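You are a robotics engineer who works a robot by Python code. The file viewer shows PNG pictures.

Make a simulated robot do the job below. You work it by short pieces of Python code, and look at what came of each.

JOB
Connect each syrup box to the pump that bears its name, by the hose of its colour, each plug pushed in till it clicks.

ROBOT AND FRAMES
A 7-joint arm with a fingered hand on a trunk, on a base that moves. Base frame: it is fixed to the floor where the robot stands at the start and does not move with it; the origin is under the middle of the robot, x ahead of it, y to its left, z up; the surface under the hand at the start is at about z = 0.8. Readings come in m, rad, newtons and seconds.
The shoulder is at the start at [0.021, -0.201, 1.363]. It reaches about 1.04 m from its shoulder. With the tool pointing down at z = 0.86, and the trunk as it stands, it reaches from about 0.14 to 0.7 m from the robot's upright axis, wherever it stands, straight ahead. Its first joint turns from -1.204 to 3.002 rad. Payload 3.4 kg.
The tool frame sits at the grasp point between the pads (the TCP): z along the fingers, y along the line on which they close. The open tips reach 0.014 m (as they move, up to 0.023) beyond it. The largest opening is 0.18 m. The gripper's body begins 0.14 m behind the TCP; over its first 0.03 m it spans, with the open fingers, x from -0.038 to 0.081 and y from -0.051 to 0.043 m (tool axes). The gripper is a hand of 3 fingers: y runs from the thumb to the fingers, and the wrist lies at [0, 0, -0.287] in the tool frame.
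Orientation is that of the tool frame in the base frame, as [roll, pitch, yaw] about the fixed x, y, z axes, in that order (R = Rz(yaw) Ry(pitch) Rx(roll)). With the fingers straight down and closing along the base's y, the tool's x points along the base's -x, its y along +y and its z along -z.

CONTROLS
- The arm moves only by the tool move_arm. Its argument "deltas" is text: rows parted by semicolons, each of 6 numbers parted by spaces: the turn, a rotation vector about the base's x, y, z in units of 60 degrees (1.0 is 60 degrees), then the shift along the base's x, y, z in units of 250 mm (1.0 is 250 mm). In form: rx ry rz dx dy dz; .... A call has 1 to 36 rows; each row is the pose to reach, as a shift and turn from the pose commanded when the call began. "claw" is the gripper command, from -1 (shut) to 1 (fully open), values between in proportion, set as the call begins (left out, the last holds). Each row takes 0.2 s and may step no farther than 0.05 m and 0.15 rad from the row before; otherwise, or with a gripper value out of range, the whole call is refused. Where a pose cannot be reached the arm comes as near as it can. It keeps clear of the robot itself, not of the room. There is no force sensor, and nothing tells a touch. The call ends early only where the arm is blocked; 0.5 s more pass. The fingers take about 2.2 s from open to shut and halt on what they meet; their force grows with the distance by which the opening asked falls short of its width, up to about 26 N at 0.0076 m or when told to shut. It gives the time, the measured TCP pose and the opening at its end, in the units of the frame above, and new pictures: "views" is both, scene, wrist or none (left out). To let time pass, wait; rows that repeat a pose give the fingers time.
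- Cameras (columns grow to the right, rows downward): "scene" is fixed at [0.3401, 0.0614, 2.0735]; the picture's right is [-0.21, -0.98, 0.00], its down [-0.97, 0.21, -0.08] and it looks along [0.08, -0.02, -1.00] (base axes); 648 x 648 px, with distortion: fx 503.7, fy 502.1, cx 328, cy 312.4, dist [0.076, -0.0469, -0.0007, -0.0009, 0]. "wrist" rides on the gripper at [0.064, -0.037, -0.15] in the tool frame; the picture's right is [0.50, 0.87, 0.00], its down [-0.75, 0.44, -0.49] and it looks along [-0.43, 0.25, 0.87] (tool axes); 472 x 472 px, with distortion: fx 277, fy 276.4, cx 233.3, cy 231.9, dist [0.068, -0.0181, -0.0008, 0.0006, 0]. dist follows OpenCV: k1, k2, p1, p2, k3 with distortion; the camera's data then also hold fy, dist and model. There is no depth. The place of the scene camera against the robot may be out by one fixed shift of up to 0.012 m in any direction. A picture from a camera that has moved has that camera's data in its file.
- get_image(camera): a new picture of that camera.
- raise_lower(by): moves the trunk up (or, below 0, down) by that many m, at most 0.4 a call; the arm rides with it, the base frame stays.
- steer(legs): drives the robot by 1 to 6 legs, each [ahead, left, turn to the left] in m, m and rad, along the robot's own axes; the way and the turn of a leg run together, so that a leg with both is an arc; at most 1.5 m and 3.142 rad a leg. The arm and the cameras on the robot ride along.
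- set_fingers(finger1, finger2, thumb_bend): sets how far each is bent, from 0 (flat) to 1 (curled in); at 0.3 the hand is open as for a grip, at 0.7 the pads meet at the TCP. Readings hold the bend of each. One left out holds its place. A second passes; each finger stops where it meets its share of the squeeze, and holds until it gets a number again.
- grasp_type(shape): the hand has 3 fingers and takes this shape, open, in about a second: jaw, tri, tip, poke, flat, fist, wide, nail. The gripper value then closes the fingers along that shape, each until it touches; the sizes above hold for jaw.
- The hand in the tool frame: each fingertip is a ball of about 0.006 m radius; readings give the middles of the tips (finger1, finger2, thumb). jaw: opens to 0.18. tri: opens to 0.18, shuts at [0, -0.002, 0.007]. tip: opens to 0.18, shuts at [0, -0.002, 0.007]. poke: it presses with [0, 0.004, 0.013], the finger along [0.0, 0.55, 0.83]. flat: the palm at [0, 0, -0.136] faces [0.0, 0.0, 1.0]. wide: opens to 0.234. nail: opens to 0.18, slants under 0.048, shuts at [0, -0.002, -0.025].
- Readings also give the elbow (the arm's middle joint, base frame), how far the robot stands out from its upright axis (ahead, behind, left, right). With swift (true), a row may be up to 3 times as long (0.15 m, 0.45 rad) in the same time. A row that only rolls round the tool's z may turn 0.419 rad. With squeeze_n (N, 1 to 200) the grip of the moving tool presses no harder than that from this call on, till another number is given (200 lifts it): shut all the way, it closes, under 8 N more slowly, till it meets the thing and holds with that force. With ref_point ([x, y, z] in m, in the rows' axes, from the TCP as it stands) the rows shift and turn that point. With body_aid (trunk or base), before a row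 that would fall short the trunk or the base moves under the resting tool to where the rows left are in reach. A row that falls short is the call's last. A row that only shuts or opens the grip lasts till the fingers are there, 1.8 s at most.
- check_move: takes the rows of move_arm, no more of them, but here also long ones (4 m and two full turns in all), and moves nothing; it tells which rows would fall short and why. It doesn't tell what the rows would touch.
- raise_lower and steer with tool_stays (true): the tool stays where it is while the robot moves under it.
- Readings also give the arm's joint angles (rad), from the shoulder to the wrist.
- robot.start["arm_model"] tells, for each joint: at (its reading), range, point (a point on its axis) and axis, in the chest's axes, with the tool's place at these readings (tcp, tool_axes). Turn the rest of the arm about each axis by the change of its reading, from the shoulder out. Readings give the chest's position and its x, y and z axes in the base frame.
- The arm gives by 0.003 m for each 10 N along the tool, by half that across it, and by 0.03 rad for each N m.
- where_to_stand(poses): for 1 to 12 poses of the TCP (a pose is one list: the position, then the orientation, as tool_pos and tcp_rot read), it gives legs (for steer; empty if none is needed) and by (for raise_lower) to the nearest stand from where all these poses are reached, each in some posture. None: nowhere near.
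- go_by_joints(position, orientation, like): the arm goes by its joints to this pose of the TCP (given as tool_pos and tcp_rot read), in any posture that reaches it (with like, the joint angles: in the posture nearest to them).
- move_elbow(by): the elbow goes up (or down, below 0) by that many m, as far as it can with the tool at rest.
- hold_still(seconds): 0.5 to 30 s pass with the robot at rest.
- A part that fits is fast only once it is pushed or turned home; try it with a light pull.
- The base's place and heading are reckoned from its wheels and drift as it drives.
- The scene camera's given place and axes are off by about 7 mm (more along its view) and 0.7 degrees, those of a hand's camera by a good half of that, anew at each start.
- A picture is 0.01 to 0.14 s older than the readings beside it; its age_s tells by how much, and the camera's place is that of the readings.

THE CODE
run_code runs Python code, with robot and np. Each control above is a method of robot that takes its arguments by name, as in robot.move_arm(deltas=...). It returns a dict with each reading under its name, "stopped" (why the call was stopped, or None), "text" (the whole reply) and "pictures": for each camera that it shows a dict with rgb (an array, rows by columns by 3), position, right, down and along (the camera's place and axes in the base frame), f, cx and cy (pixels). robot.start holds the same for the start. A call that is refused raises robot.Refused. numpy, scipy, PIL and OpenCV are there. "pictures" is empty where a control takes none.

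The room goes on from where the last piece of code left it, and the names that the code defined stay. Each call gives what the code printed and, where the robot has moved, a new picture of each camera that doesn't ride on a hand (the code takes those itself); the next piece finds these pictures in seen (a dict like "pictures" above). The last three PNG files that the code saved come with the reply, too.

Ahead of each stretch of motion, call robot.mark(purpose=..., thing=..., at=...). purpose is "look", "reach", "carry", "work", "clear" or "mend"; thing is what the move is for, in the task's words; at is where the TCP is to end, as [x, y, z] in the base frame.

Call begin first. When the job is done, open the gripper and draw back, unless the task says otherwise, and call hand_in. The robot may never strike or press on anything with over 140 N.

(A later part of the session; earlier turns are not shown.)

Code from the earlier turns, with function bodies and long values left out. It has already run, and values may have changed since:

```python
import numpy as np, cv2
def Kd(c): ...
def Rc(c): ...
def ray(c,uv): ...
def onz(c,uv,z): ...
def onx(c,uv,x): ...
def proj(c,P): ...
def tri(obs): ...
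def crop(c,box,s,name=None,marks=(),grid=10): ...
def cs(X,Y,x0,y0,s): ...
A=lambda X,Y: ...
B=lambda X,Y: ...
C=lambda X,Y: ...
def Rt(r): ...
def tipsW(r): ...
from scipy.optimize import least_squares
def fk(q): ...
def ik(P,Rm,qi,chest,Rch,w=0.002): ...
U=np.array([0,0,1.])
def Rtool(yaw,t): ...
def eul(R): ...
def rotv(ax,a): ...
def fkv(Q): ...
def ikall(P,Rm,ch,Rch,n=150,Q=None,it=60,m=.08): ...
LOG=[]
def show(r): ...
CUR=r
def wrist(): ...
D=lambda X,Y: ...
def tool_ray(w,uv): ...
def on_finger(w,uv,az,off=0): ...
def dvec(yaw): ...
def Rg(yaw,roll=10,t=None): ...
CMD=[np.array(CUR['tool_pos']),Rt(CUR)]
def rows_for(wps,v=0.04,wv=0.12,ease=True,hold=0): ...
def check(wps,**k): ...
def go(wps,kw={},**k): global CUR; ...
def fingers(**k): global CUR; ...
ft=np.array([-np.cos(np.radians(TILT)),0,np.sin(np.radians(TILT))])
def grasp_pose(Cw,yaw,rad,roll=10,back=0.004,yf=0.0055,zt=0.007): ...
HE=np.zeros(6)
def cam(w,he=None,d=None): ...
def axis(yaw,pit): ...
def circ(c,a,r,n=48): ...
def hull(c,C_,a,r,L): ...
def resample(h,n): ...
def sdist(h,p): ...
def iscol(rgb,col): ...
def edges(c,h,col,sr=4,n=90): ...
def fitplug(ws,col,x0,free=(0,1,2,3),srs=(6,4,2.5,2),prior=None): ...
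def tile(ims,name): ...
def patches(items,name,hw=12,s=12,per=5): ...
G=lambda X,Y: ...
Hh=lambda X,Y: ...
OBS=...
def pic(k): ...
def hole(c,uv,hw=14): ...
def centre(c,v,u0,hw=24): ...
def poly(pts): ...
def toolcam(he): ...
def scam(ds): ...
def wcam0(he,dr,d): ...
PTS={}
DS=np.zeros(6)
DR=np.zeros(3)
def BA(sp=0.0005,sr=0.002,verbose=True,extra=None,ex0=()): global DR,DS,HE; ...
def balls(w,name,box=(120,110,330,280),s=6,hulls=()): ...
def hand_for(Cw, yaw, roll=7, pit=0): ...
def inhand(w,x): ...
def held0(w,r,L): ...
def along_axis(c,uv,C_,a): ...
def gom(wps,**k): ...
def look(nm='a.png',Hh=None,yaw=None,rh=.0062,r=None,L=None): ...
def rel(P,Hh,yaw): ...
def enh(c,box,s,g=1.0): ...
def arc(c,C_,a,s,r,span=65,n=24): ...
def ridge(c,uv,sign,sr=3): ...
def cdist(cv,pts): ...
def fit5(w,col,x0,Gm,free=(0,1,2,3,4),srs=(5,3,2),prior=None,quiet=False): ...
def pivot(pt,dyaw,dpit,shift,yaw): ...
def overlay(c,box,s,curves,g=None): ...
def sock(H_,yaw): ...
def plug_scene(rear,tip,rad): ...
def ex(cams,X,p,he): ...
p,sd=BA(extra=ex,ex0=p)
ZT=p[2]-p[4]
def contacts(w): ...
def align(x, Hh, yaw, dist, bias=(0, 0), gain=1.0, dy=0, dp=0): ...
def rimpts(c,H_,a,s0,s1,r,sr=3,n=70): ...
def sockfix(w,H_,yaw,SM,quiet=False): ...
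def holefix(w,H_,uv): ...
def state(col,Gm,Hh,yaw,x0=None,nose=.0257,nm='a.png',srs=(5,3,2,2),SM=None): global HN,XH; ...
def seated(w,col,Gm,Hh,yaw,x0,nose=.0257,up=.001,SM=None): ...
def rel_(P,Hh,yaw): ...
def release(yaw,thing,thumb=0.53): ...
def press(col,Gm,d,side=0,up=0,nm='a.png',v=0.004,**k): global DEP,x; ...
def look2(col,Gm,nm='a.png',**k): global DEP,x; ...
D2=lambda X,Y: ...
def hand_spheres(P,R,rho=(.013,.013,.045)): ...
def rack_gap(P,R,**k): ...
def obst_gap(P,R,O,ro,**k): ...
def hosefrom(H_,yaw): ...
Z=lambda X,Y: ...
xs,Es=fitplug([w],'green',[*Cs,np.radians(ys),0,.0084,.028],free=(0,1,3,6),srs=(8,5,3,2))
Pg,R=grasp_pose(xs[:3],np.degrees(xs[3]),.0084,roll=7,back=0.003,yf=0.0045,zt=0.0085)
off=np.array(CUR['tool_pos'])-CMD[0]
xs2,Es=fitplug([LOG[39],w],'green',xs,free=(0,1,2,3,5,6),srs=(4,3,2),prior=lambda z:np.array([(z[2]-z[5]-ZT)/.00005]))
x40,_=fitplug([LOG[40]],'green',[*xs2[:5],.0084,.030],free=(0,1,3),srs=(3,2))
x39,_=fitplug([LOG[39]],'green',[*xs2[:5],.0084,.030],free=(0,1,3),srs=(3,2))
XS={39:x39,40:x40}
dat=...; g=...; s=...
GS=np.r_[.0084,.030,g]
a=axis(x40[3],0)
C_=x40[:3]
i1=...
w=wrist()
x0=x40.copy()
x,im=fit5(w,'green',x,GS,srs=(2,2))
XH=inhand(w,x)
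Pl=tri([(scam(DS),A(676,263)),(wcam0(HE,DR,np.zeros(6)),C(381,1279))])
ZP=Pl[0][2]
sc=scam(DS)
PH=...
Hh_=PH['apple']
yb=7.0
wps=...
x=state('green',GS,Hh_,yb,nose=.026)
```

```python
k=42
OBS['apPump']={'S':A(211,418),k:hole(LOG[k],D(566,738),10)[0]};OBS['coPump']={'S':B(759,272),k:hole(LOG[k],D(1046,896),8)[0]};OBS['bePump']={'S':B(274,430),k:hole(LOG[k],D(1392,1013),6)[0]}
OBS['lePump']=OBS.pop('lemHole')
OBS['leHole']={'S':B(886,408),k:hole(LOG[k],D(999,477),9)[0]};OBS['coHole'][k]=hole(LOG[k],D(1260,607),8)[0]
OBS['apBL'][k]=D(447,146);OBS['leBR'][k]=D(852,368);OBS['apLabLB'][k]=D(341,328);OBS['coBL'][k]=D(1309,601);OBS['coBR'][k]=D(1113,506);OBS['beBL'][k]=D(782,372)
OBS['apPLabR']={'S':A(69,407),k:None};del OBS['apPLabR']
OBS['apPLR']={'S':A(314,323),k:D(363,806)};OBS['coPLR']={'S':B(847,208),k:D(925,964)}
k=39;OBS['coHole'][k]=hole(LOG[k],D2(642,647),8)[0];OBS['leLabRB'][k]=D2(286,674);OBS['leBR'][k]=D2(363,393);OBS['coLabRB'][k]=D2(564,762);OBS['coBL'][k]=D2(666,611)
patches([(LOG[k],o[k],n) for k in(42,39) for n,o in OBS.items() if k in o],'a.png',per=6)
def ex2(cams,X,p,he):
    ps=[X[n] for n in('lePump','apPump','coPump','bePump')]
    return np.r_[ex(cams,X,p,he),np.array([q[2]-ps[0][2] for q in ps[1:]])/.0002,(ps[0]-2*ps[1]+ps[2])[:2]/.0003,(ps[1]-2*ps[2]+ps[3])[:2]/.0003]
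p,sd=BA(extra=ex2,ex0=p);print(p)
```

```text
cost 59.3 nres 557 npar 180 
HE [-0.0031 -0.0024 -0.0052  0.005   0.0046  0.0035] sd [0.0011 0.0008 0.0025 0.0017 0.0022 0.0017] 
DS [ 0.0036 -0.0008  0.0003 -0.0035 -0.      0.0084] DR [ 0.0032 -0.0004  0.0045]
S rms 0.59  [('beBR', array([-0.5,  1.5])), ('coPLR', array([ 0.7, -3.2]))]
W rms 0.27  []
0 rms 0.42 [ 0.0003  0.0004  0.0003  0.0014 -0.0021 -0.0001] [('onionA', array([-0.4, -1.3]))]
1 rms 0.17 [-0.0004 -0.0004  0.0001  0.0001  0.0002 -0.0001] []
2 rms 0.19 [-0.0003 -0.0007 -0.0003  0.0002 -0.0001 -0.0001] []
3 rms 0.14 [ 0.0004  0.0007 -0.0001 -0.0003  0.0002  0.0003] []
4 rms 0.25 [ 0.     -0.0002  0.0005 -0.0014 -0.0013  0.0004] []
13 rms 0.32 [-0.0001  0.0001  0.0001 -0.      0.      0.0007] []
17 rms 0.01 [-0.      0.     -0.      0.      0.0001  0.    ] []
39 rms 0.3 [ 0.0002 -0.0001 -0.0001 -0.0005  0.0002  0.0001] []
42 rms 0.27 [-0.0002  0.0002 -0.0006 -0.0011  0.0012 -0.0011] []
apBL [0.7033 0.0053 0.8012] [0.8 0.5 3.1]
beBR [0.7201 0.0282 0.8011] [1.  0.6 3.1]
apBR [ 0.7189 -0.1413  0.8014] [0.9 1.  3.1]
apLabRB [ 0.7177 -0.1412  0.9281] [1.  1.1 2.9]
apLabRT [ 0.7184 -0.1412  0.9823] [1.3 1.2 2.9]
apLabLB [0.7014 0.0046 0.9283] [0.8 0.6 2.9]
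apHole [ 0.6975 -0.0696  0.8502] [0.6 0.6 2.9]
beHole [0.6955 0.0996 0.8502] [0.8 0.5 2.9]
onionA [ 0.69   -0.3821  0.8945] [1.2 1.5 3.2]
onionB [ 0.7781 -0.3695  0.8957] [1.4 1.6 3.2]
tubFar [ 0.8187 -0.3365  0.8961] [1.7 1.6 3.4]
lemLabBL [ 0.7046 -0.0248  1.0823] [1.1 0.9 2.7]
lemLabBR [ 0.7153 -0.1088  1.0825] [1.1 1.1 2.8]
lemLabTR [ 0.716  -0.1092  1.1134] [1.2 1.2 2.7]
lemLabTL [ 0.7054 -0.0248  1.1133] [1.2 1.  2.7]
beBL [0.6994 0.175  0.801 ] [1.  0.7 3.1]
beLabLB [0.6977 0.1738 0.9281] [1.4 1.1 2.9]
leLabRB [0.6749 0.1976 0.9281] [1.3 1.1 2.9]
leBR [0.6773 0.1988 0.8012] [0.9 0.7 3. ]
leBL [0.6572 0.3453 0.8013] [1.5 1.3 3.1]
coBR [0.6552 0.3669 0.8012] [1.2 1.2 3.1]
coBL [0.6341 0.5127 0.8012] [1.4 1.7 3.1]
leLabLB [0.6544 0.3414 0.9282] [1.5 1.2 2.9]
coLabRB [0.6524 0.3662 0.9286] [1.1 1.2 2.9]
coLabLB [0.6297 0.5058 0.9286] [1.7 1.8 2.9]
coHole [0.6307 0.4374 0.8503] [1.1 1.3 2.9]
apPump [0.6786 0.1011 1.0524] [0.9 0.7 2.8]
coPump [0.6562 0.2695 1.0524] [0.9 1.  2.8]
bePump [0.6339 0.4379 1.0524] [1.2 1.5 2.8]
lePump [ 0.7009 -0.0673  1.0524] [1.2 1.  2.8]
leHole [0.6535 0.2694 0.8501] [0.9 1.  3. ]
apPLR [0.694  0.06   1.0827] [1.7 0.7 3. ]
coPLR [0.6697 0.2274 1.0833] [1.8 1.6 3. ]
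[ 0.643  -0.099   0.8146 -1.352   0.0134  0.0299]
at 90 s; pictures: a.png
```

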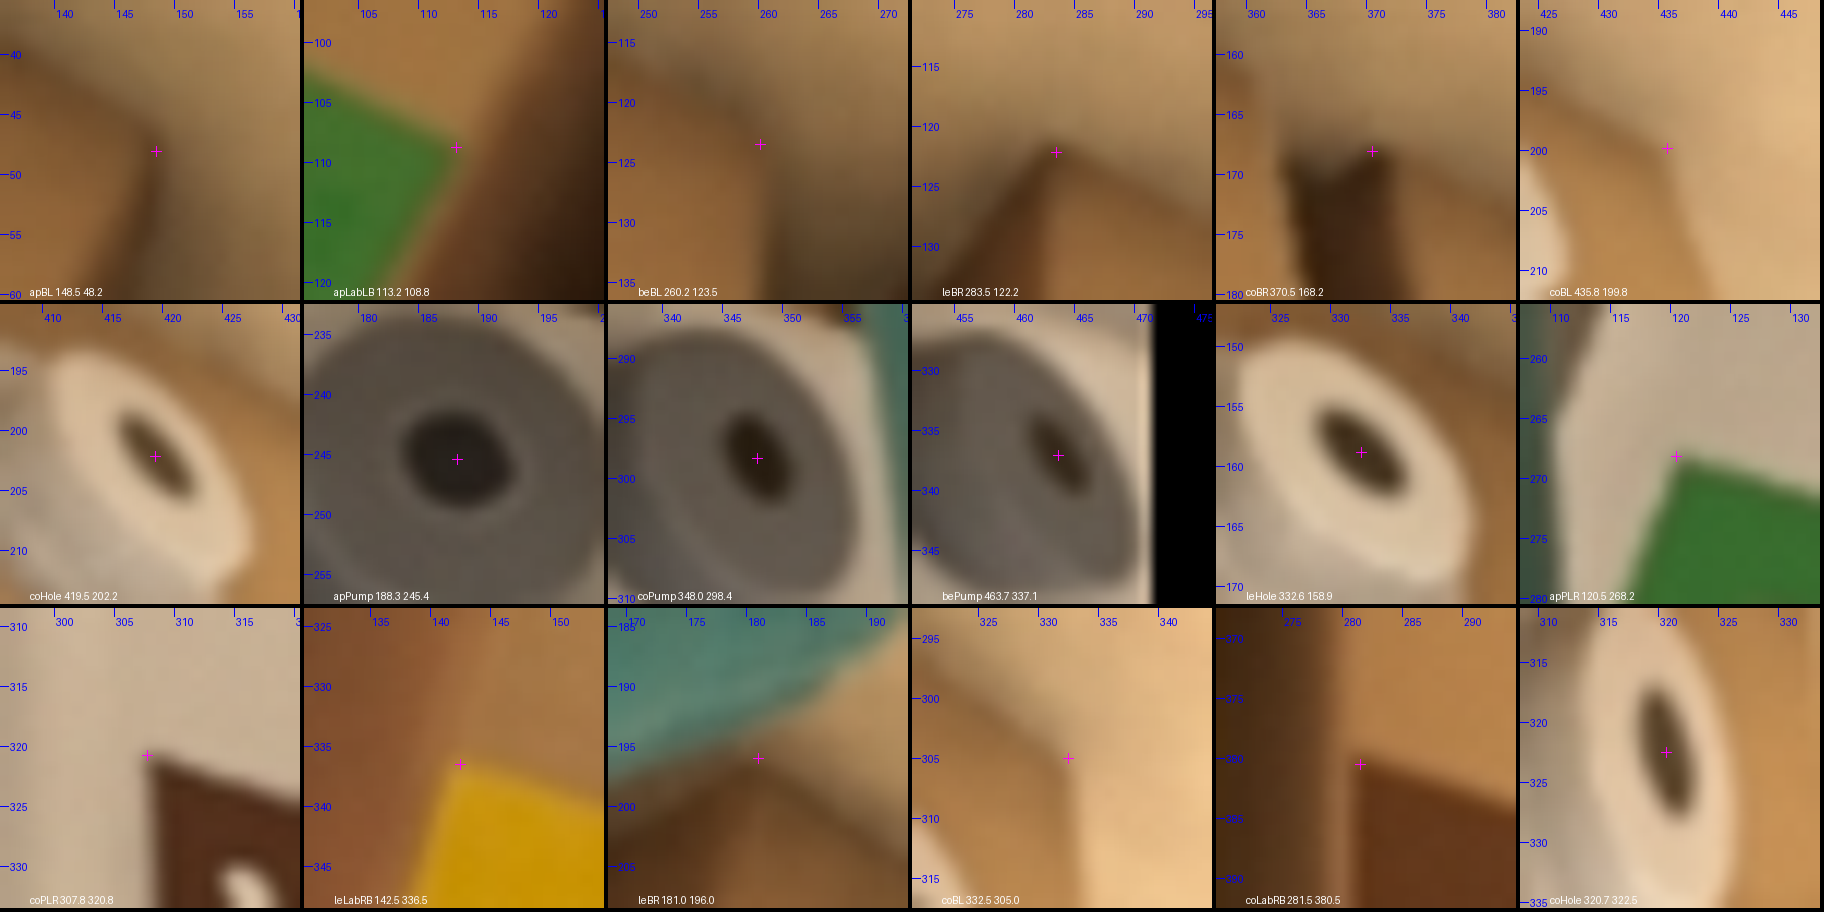

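```python
del OBS['coPLR']
ZT=p[2]-p[4];sc=scam(DS);w=LOG[42];c=cam(w)
a_,b_=onz(c,D(950,205),ZT+.0084),onz(c,D(918,315),ZT+.0084);ys=np.degrees(np.arctan2(*(b_-a_)[[1,0]]));Cs=b_-dvec(ys)*.028
xs,_=fitplug([w],'green',[*Cs,np.radians(ys),0,.0084,.030],free=(0,1,3))
Pg,R=grasp_pose(xs[:3],np.degrees(xs[3]),.0084,roll=6,back=0.003,yf=0.0045,zt=0.007)
Pp=Pg-0.035*R[:,2]+[0,0,0.003]
robot.mark(purpose='mend',thing='small plug of the green hose, which slipped out',at=[float(v) for v in Pg])
fingers(finger1=0.675,finger2=0.675,thumb_bend=0.58)
go([(np.array([0.58,0.15,0.95]),Rg(18,6)),(Pp,R)],v=0.035)
w=wrist();xs,im=fit5(w,'green',xs,GS,free=(0,1,3),srs=(6,4,3,2));im.save('a.png');crop(w,(0,0,472,472),2,'b.png',grid=20)
```

```text
green C [0.611  0.1867 0.8096] yaw,pitch [27.9  0. ] r,L [0.0084 0.03  ] n [81] rms 0.25
t 90.9 None pos [0.6057, 0.1014, 1.0602] bend [0.67, 0.67, 0.57] w 0.0285 tips [[0.0104, 0.0061, 0.007], [-0.013, 0.0072, 0.008], [0.0007, -0.0364, 0.0071]]
t 93.2 stopped None pos [0.5887, 0.1821, 0.8522] err mm [-0.   0.5  1.3] rot err [ 0.002 -0.003 -0.   ] q [1.265, 1.091, -1.89, 1.754, 1.103, -0.557, -1.014] tips [[0.0104, 0.0061, 0.007], [-0.013, 0.0072, 0.008], [0.0007, -0.0364, 0.0071]]
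wrist pic 43
C [0.6105 0.187  0.8096] yaw,pitch [28.  0.] n 76 15 16 rms 0.27 in hand [-0.0001 -0.0104  0.0469] [-0.8893  0.0014  0.4573]
at 93 s; pictures: scene, fit.png, a.png, b.png
```

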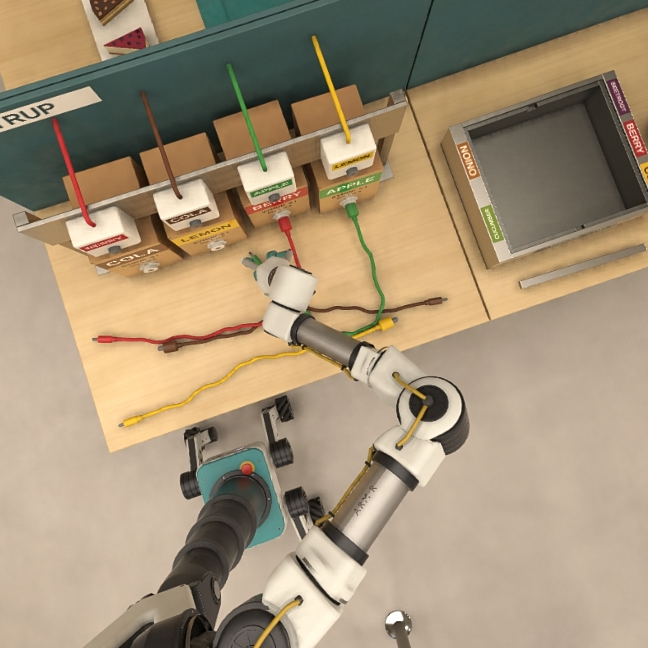

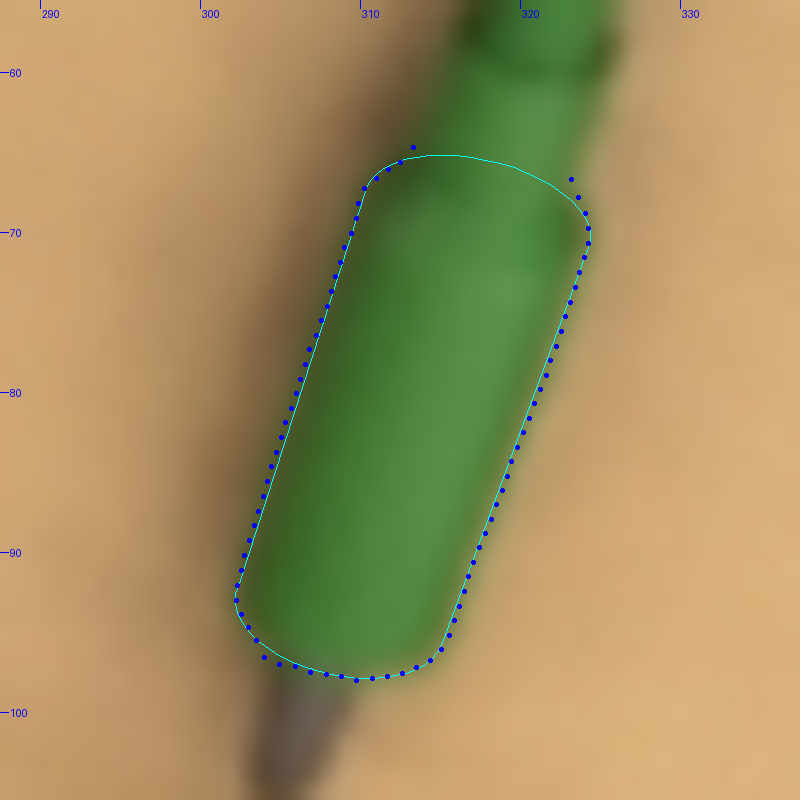

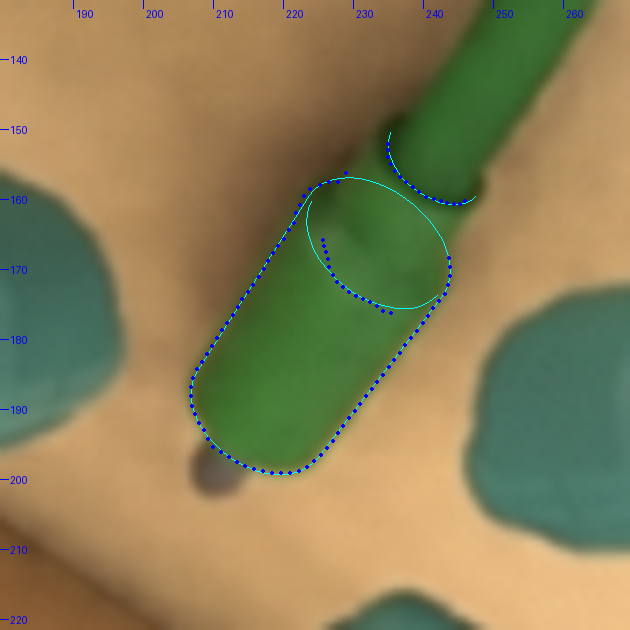

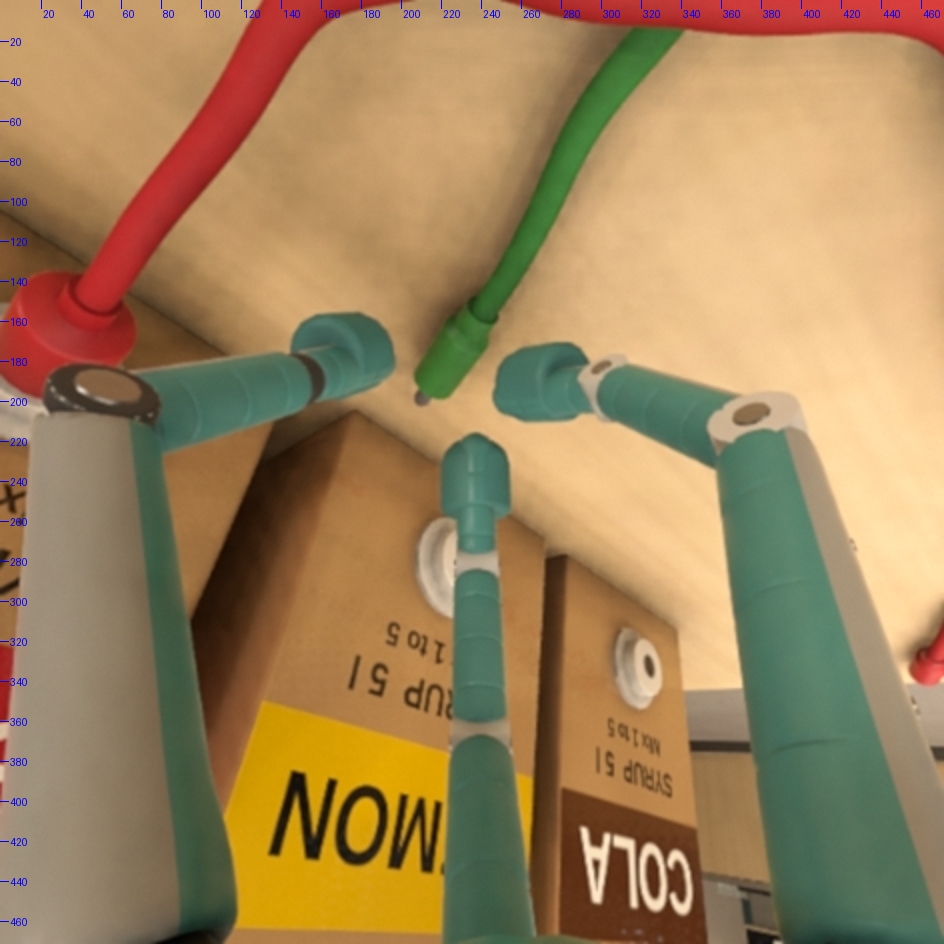

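```python
Pg,R=grasp_pose(xs[:3],np.degrees(xs[3]),.0084,roll=6,back=0.003,yf=0.0045,zt=0.007)
Pc=Pg-U*0.0025
go([(Pc-0.02*R[:,2],R),(Pc,R)],v=0.012);print(rel(np.array(CUR['tool_pos']),Pg,np.degrees(xs[3])),'ball bottoms',(tipsW(CUR)[:,2]-.006-ZT)*1e3)
w=wrist();xs2,im=fit5(w,'green',xs,GS,free=(0,1,3),srs=(4,3,2))
balls(w,'a.png',hulls=[hull(cam(w),xs2[:3],axis(xs2[3],0),*GS[:2])])
```

```text
t 94.9 stopped None pos [0.6004, 0.1935, 0.8181] err mm [-0.3  1.3  3.8] rot err [ 0.    -0.007 -0.002] q [1.237, 1.009, -1.93, 1.655, 1.073, -0.49, -0.976] tips [[0.0104, 0.0061, 0.007], [-0.013, 0.0072, 0.008], [-0.0005, -0.0349, 0.0073]]
[0.4 1.3 1.3] ball bottoms [ 0.5695 10.4996  1.1204]
wrist pic 44
C [0.6108 0.1875 0.8096] yaw,pitch [28.8  0. ] n 74 18 16 rms 0.41 in hand [-0.0023 -0.011   0.0095] [-0.8873  0.0141  0.461 ]
at 95 s; pictures: scene, a.png
```

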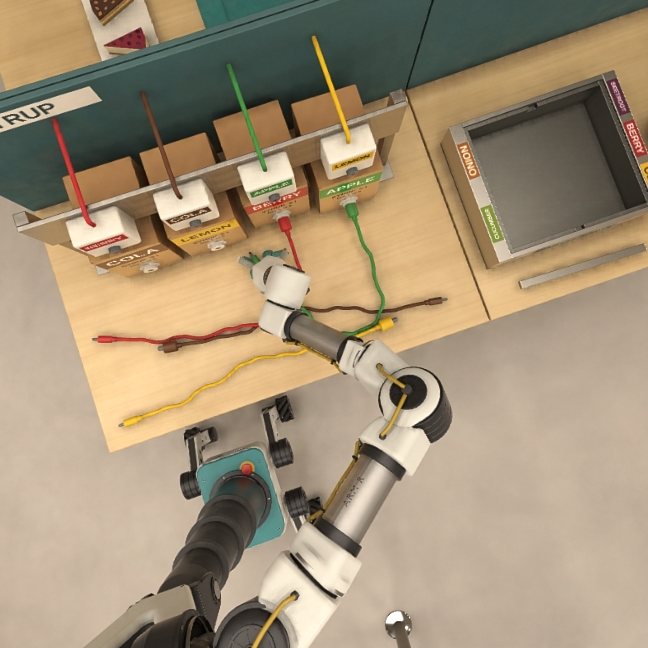

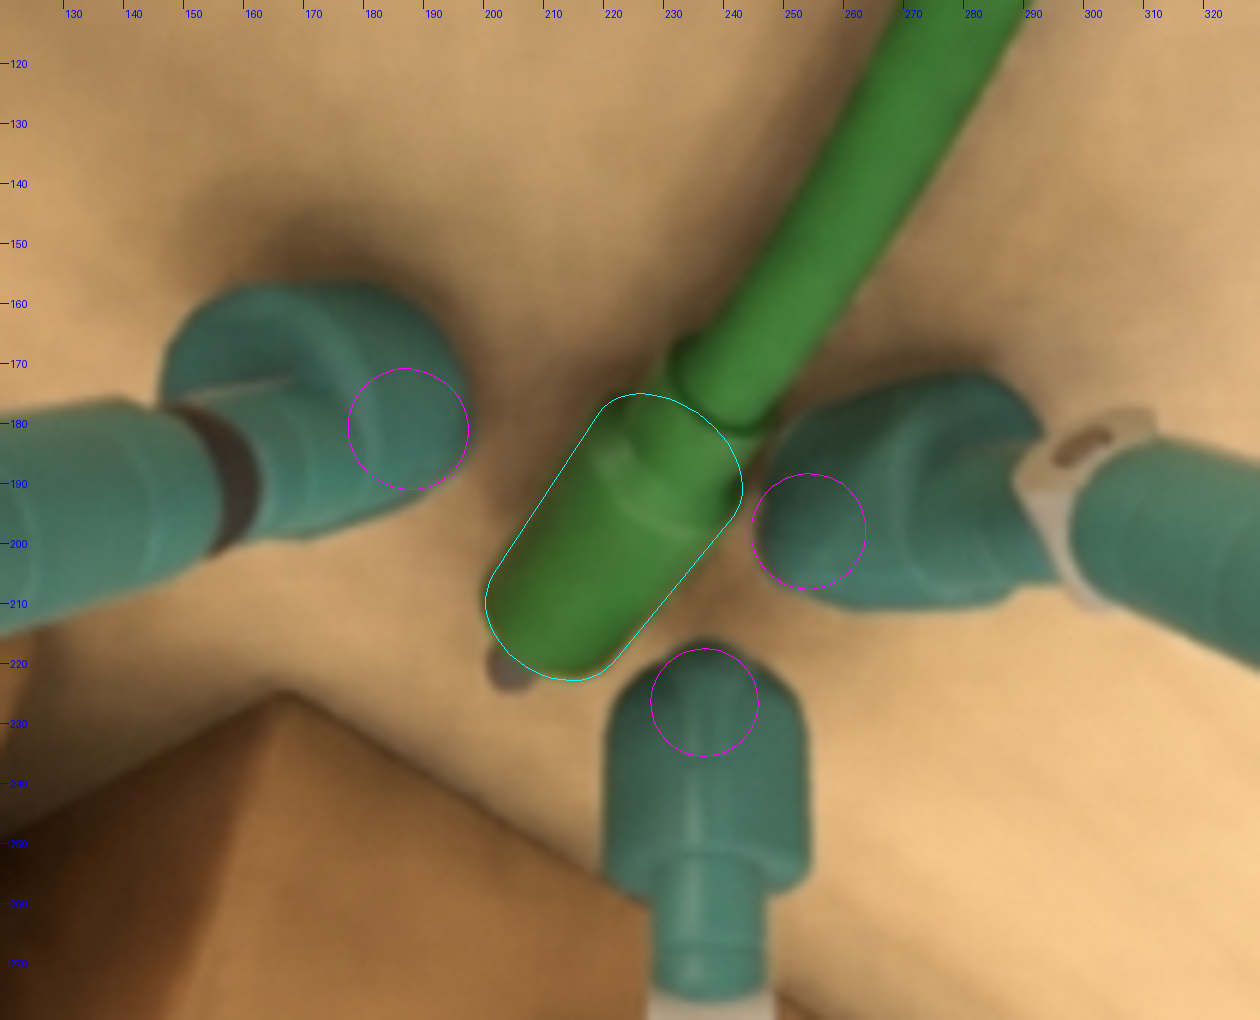

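```python
fingers(finger1=0.695,finger2=0.695,thumb_bend=0.80)
w=wrist();x0=xs2.copy();x0[:3]+=dvec(28+90)*0.003
x,im1=fit5(w,'green',x0,GS,free=(0,1,3),srs=(6,4,3),quiet=True);x,im1=fit5(w,'green',x,GS,srs=(2,2));XH=inhand(w,x);contacts(w)
go([(CMD[0]+U*0.013,CMD[1])],v=0.005,ease=False,kw=dict(squeeze_n=200));print(CUR['bend'])
def track(col,Gm,srs=(5,3,2,2)):
    global XH
    w=wrist();c=w['P']+w['R']@XH[0];a=w['R']@XH[1];x,im=fit5(w,col,[*c,np.arctan2(a[1],a[0]),np.arcsin(a[2])],Gm,srs=srs);XH=inhand(w,x);contacts(w);return x,im
x,im2=track('green',GS);tile([im1,im2],'a.png')
```

```text
t 96.4 None pos [0.6001, 0.1931, 0.8155] bend [0.7, 0.67, 0.63] w 0.0093 tips [[0.0032, 0.0064, 0.0072], [-0.0126, 0.0066, 0.009], [0.0001, -0.0176, 0.0046]]
wrist pic 45
C [0.6152 0.1922 0.8057] yaw,pitch [25.8  1.6] n 18 12 7 rms 0.5 in hand [-0.0074 -0.0089  0.0139] [-0.903  -0.0338  0.4283]
axial -13.0 radial 14.9 [-1.1 14.8 -1.1]
axial 2.1 radial 16.9 [-3.3 15.5 -5.7]
axial -10.5 radial 10.4 [-1.9 -9.1 -4.8]
t 97.8 stopped None pos [0.6025, 0.191, 0.8287] err mm [ 1.8 -1.2  1.4] rot err [ 0.    -0.004 -0.003] q [1.257, 1.026, -1.927, 1.679, 1.098, -0.511, -0.995] tips [[0.0073, 0.0078, 0.0076], [-0.0086, 0.0099, 0.0086], [0.0001, -0.015, 0.0027]]
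[0.68, 0.67, 0.64]
wrist pic 46
C [0.5863 0.1634 0.8473] yaw,pitch [ 35.5 -16.4] n 14 10 8 rms 0.64 in hand [ 0.015  -0.0148 -0.0304] [-0.7114  0.0972  0.696 ]
axial 34.1 radial 29.1 [16.6 19.3 14.2]
axial 46.3 radial 23.2 [ 9.4 20.2  6.7]
axial 33.6 radial 13.7 [ 9.  -3.5  9.7]
at 98 s; pictures: scene, a.png
```

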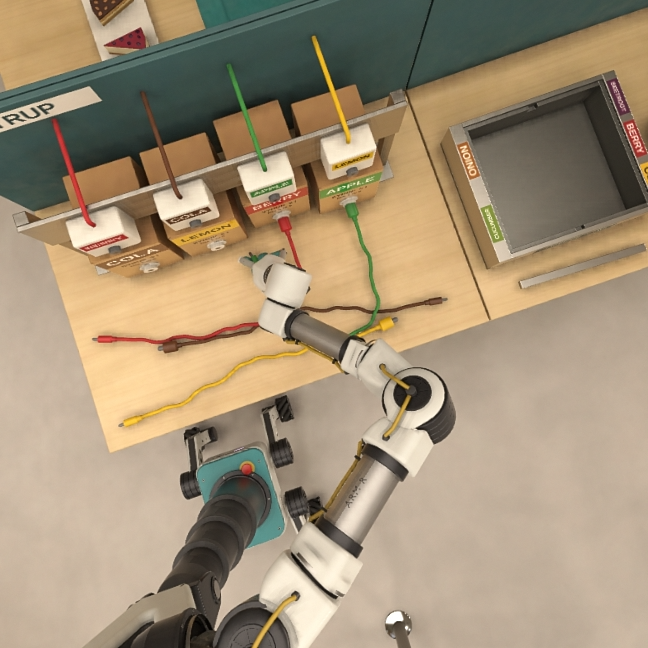

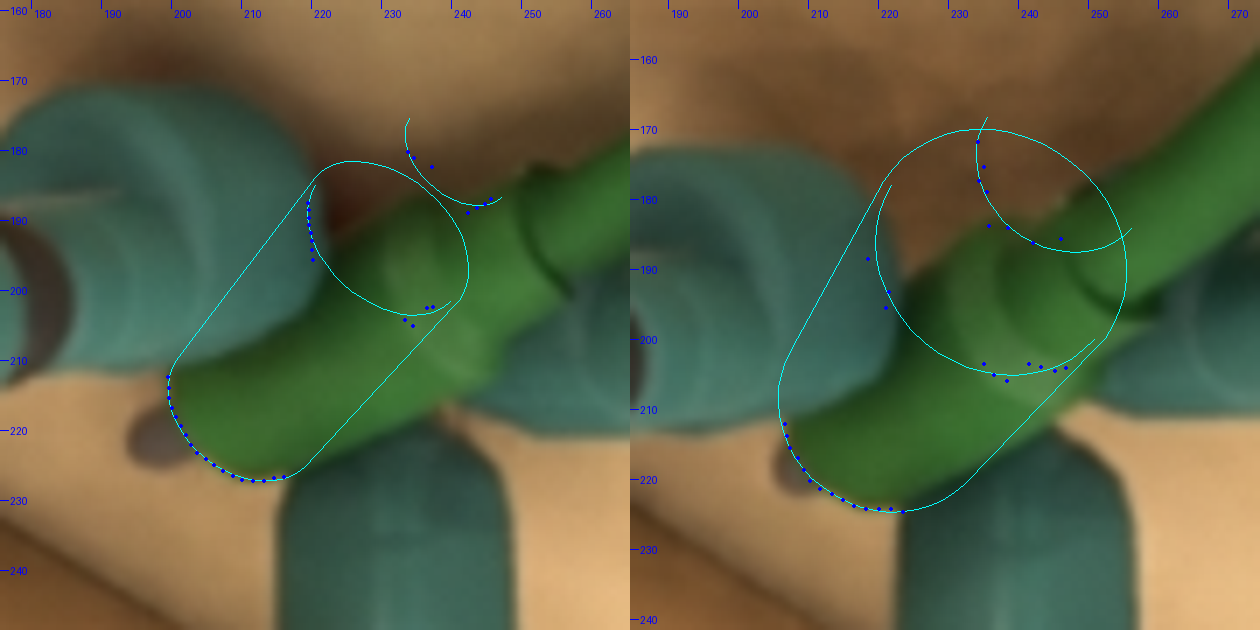

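```python
def seed(w,ring_c,front_c,Gm,width_guess=0.0,d0=None):
    # ring centre and front-face centre in the picture; depth from the hand
    c=cam(w);o,v1=ray(c,ring_c);_,v2=ray(c,front_c);Lr=Gm[1]/2-Gm[4];out=[]
    cen=w['P']+w['R']@np.array([-.002,-.005,.007]);dc=np.linalg.norm(cen-o)
    def f(y):
        a_,b_=o+v1*y[0],o+v2*y[1];m=b_-(b_-a_)*Gm[1]/2/Lr
        return [np.linalg.norm(b_-a_)-Lr,np.linalg.norm(m-o)-dc]
    y=least_squares(f,[dc-.02,dc+.012],x_scale=.001).x;a_,b_=o+v1*y[0],o+v2*y[1];a=(b_-a_)/Lr;m=b_-a*Gm[1]/2
    return np.array([*m,np.arctan2(a[1],a[0]),np.arcsin(a[2])])
ims=[]
for k,rc,fc in((45,(257,191),(210.5,216)),(46,(255,188),(217.5,213))):
    x0=seed(LOG[k],rc,fc,GS);x,im=fit5(LOG[k],'green',x0,GS,srs=(3,2,2));XH=inhand(LOG[k],x);contacts(LOG[k]);ims.append(im)
tile(ims,'a.png');balls(LOG[46],'b.png',box=(150,130,330,270),s=7)
```

```text
C [0.6102 0.1915 0.8104] yaw,pitch [ 9.6 -2.4] n 35 21 16 rms 0.44 in hand [-0.0053 -0.0066  0.0077] [-0.8392 -0.3166  0.4422]
axial -11.5 radial 10.5 [-1.2  9.4  4.5]
axial 2.5 radial 15.0 [-5.2 14.   0.2]
axial -2.4 radial 12.4 [  3.3 -11.7  -2.1]
C [0.6079 0.1884 0.8234] yaw,pitch [21.2 -9.1] n 36 20 15 rms 0.5 in hand [-0.001  -0.0054  0.0059] [-0.8063 -0.1296  0.5771]
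axial -7.4 radial 13.8 [ 2.3 12.2  6. ]
axial 5.7 radial 16.3 [-3.  16.  -0.6]
axial -1.4 radial 10.1 [-0.1 -9.8 -2.3]
at 98 s; pictures: a.png, b.png
```

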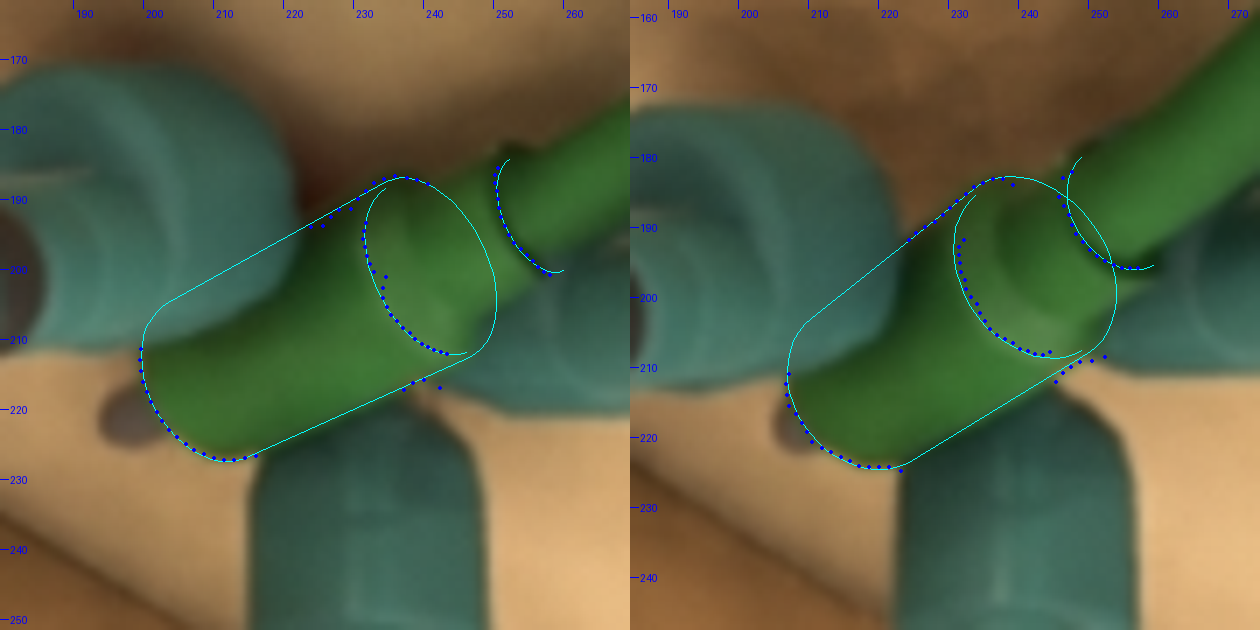

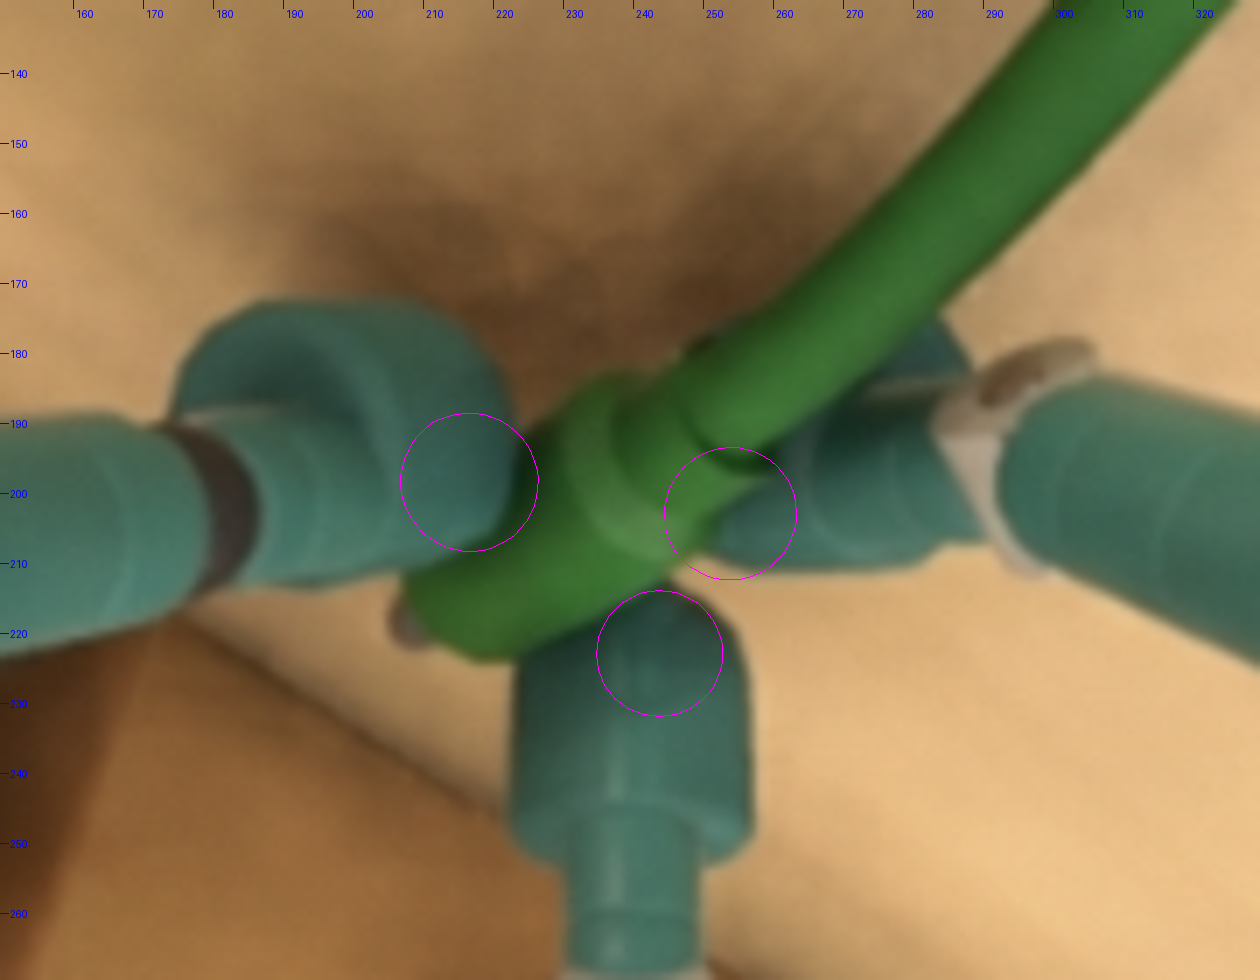

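```python
robot.mark(purpose='carry',thing='small plug of the green hose to the APPLE pump',at=[0.61,0.10,1.06])
go([(CMD[0]+U*0.05-dvec(28)*0.012,CMD[1])],v=0.015);print(CUR['bend'])
x,im2=track('green',GS);im2.save('a.png');balls(LOG[-1],'b.png',box=(150,130,330,270),s=6)
```

```text
t 99.9 stopped None pos [0.5909, 0.1865, 0.8785] err mm [ 0.8 -0.   1.2] rot err [ 0.002 -0.005 -0.001] q [1.328, 1.112, -1.902, 1.803, 1.127, -0.6, -1.009] tips [[0.0101, 0.0003, 0.007], [-0.0073, 0.0042, 0.0086], [-0.0002, -0.0204, 0.0046]]
[0.69, 0.69, 0.62]
wrist pic 47
C [0.5957 0.1799 0.8744] yaw,pitch [25.1 -7.3] n 35 18 16 rms 0.45 in hand [ 0.0005 -0.0085  0.0034] [-0.8242 -0.0636  0.5627]
axial -6.5 radial 11.8 [4.3 8.3 7.2]
axial 8.5 radial 13.2 [-0.8 13.2  0.4]
axial 2.0 radial 11.9 [  1.  -11.8   0.1]
at 100 s; pictures: scene, a.png, b.png
```

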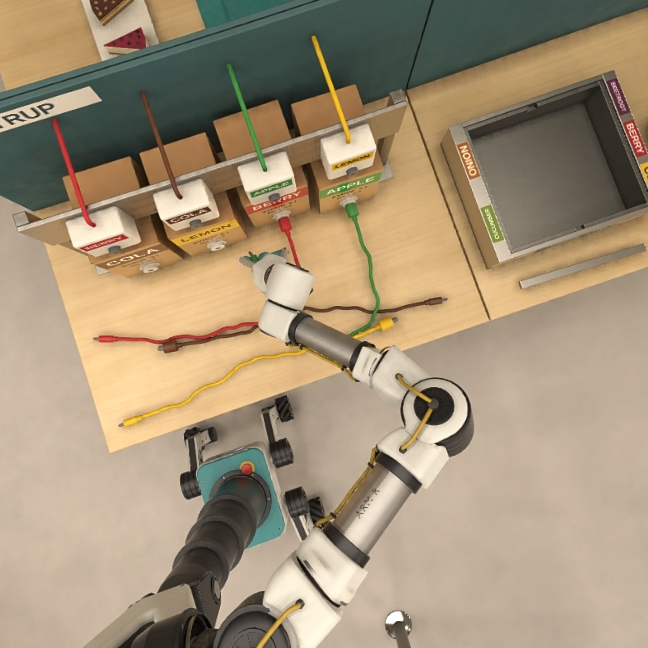

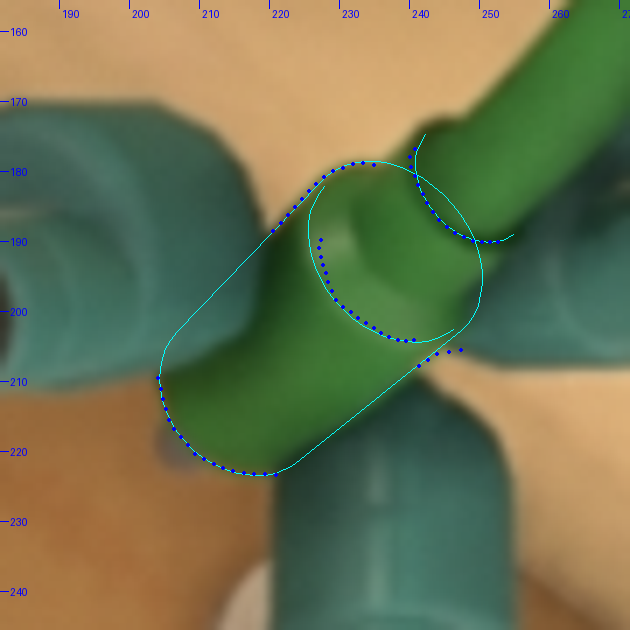

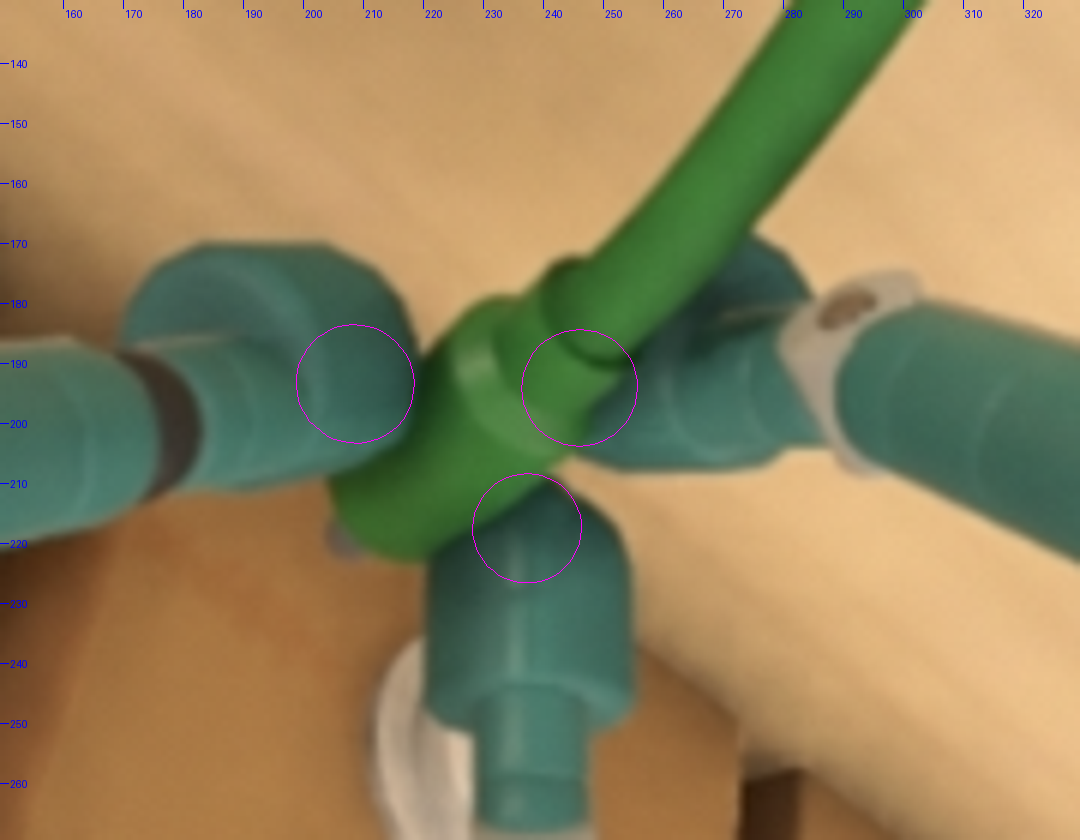

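```python
ch_,ah_=XH[0].copy(),XH[1].copy();Hh_=PTS['apPump'];yb=7.5
go([hand_for([0.585,0.145,0.96],17)],v=0.025);print(CUR['bend'])
x,im2=track('green',GS);im2.save('a.png');crop(LOG[-1],(0,0,472,472),2,'b.png',grid=20)
```

```text
t 101.5 stopped None pos [0.5798, 0.1532, 0.9652] err mm [-0.9  1.2  1.1] rot err [ 0.004 -0.002  0.004] q [1.34, 1.325, -1.812, 2.012, 0.958, -0.614, -0.803] tips [[0.0101, 0.0003, 0.007], [-0.0072, 0.0044, 0.0078], [-0.0002, -0.0204, 0.0046]]
[0.69, 0.69, 0.62]
wrist pic 48
C [0.5834 0.1456 0.9616] yaw,pitch [18.   1.8] n 35 18 16 rms 0.37 in hand [ 0.0009 -0.0087  0.0025] [-0.8399 -0.0464  0.5407]
axial -5.7 radial 12.4 [4.4 8.8 7.6]
axial 9.1 radial 13.6 [-0.5 13.6  0.4]
axial 2.6 radial 11.6 [  1.1 -11.5   0.7]
at 102 s; pictures: scene, a.png, b.png
```

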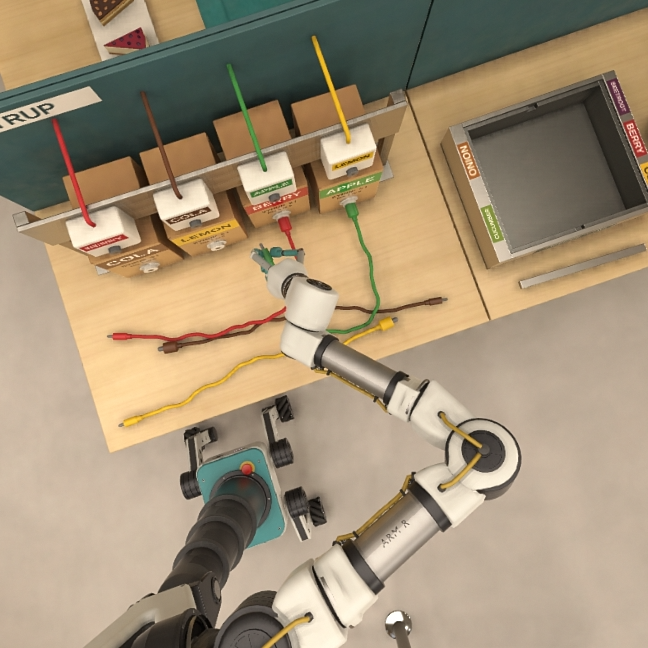

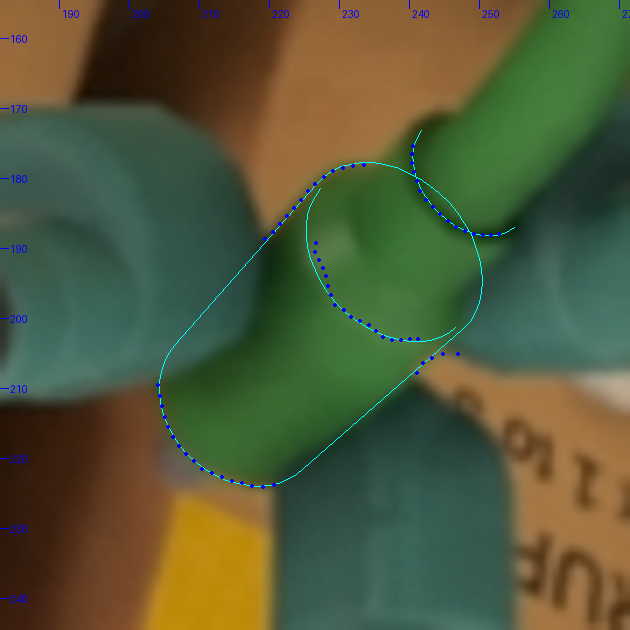

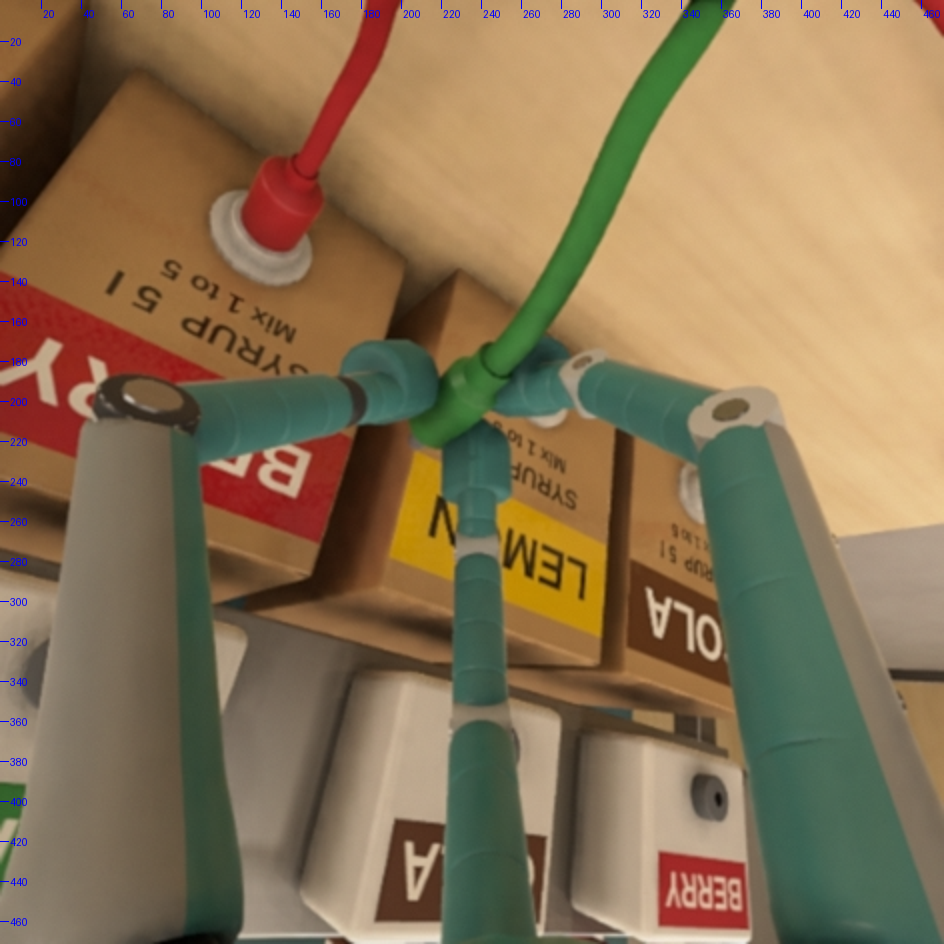

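```python
OBS['bePump'][48]=hole(LOG[48],D2(717,799),7)[0]
dat=[]
for k,n in((42,'apPump'),(48,'bePump'),(42,'coPump')):
    c=cam(LOG[k]);H_=holefix(LOG[k],PTS[n],OBS[n][k]);dat.append((c,H_,dvec(7.5),rimpts(c,H_,dvec(7.5),.001,.009,.0115)))
s=least_squares(lambda g:np.concatenate([sdist(hull(c,H_+a*(g[0]+g[1])/2,a,g[2],g[1]-g[0]),e) for c,H_,a,e in dat]),[.001,.009,.0115],x_scale=.001,loss='soft_l1',f_scale=.3);SMP=s.x;print(SMP,np.sqrt(np.mean(s.fun**2)),[len(d[3]) for d in dat])
print('bePump check',proj(cam(LOG[48]),PTS['bePump']),OBS['bePump'][48])
ch_,ah_=XH[0].copy(),XH[1].copy()
wps=[hand_for(Hh_-dvec(yb)*0.085+[0,0.005,-.015],yb+2),hand_for(Hh_-dvec(yb)*0.05,yb)]
gom(wps,v=0.025)
x=state('green',GS,Hh_,yb,nose=.026);contacts(LOG[-1])
```

```text
[0.001  0.0104 0.0118] 0.3383712815706214 [70, 70, 65]
bePump check [356.5431 399.2593] (358.7312749226888, 399.06099128723145)
t 103.6 stopped None pos [0.6282, 0.1015, 1.0566] err mm [0.3 0.  1.8] rot err [0.003 0.003 0.003] q [1.524, 1.321, -1.731, 1.944, 1.194, -0.848, -0.833] tips [[0.0101, 0.0003, 0.007], [-0.0072, 0.0044, 0.0078], [-0.0002, -0.0204, 0.0046]]
wrist pic 49
C [0.6317 0.0939 1.052 ] yaw,pitch [ 6.9 -0.4] n 34 19 16 rms 0.41 in hand [ 0.0002 -0.0086  0.0041] [-0.8378 -0.0609  0.5426]
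socket shift [-0.3  0.6 -0.1] n 61 rms 0.46
  centre [-47.1  -1.6  -0.2] nose [-21.1  -1.9  -0.4] dyaw,pitch -0.6 -0.4 lag [-0.3  0.  -1.8]
axial -7.3 radial 11.5 [3.8 8.5 6.9]
axial 7.4 radial 13.5 [-1.2 13.4 -0.3]
axial 1.3 radial 11.7 [  0.7 -11.7  -0.2]
at 104 s; pictures: scene, a.png
```

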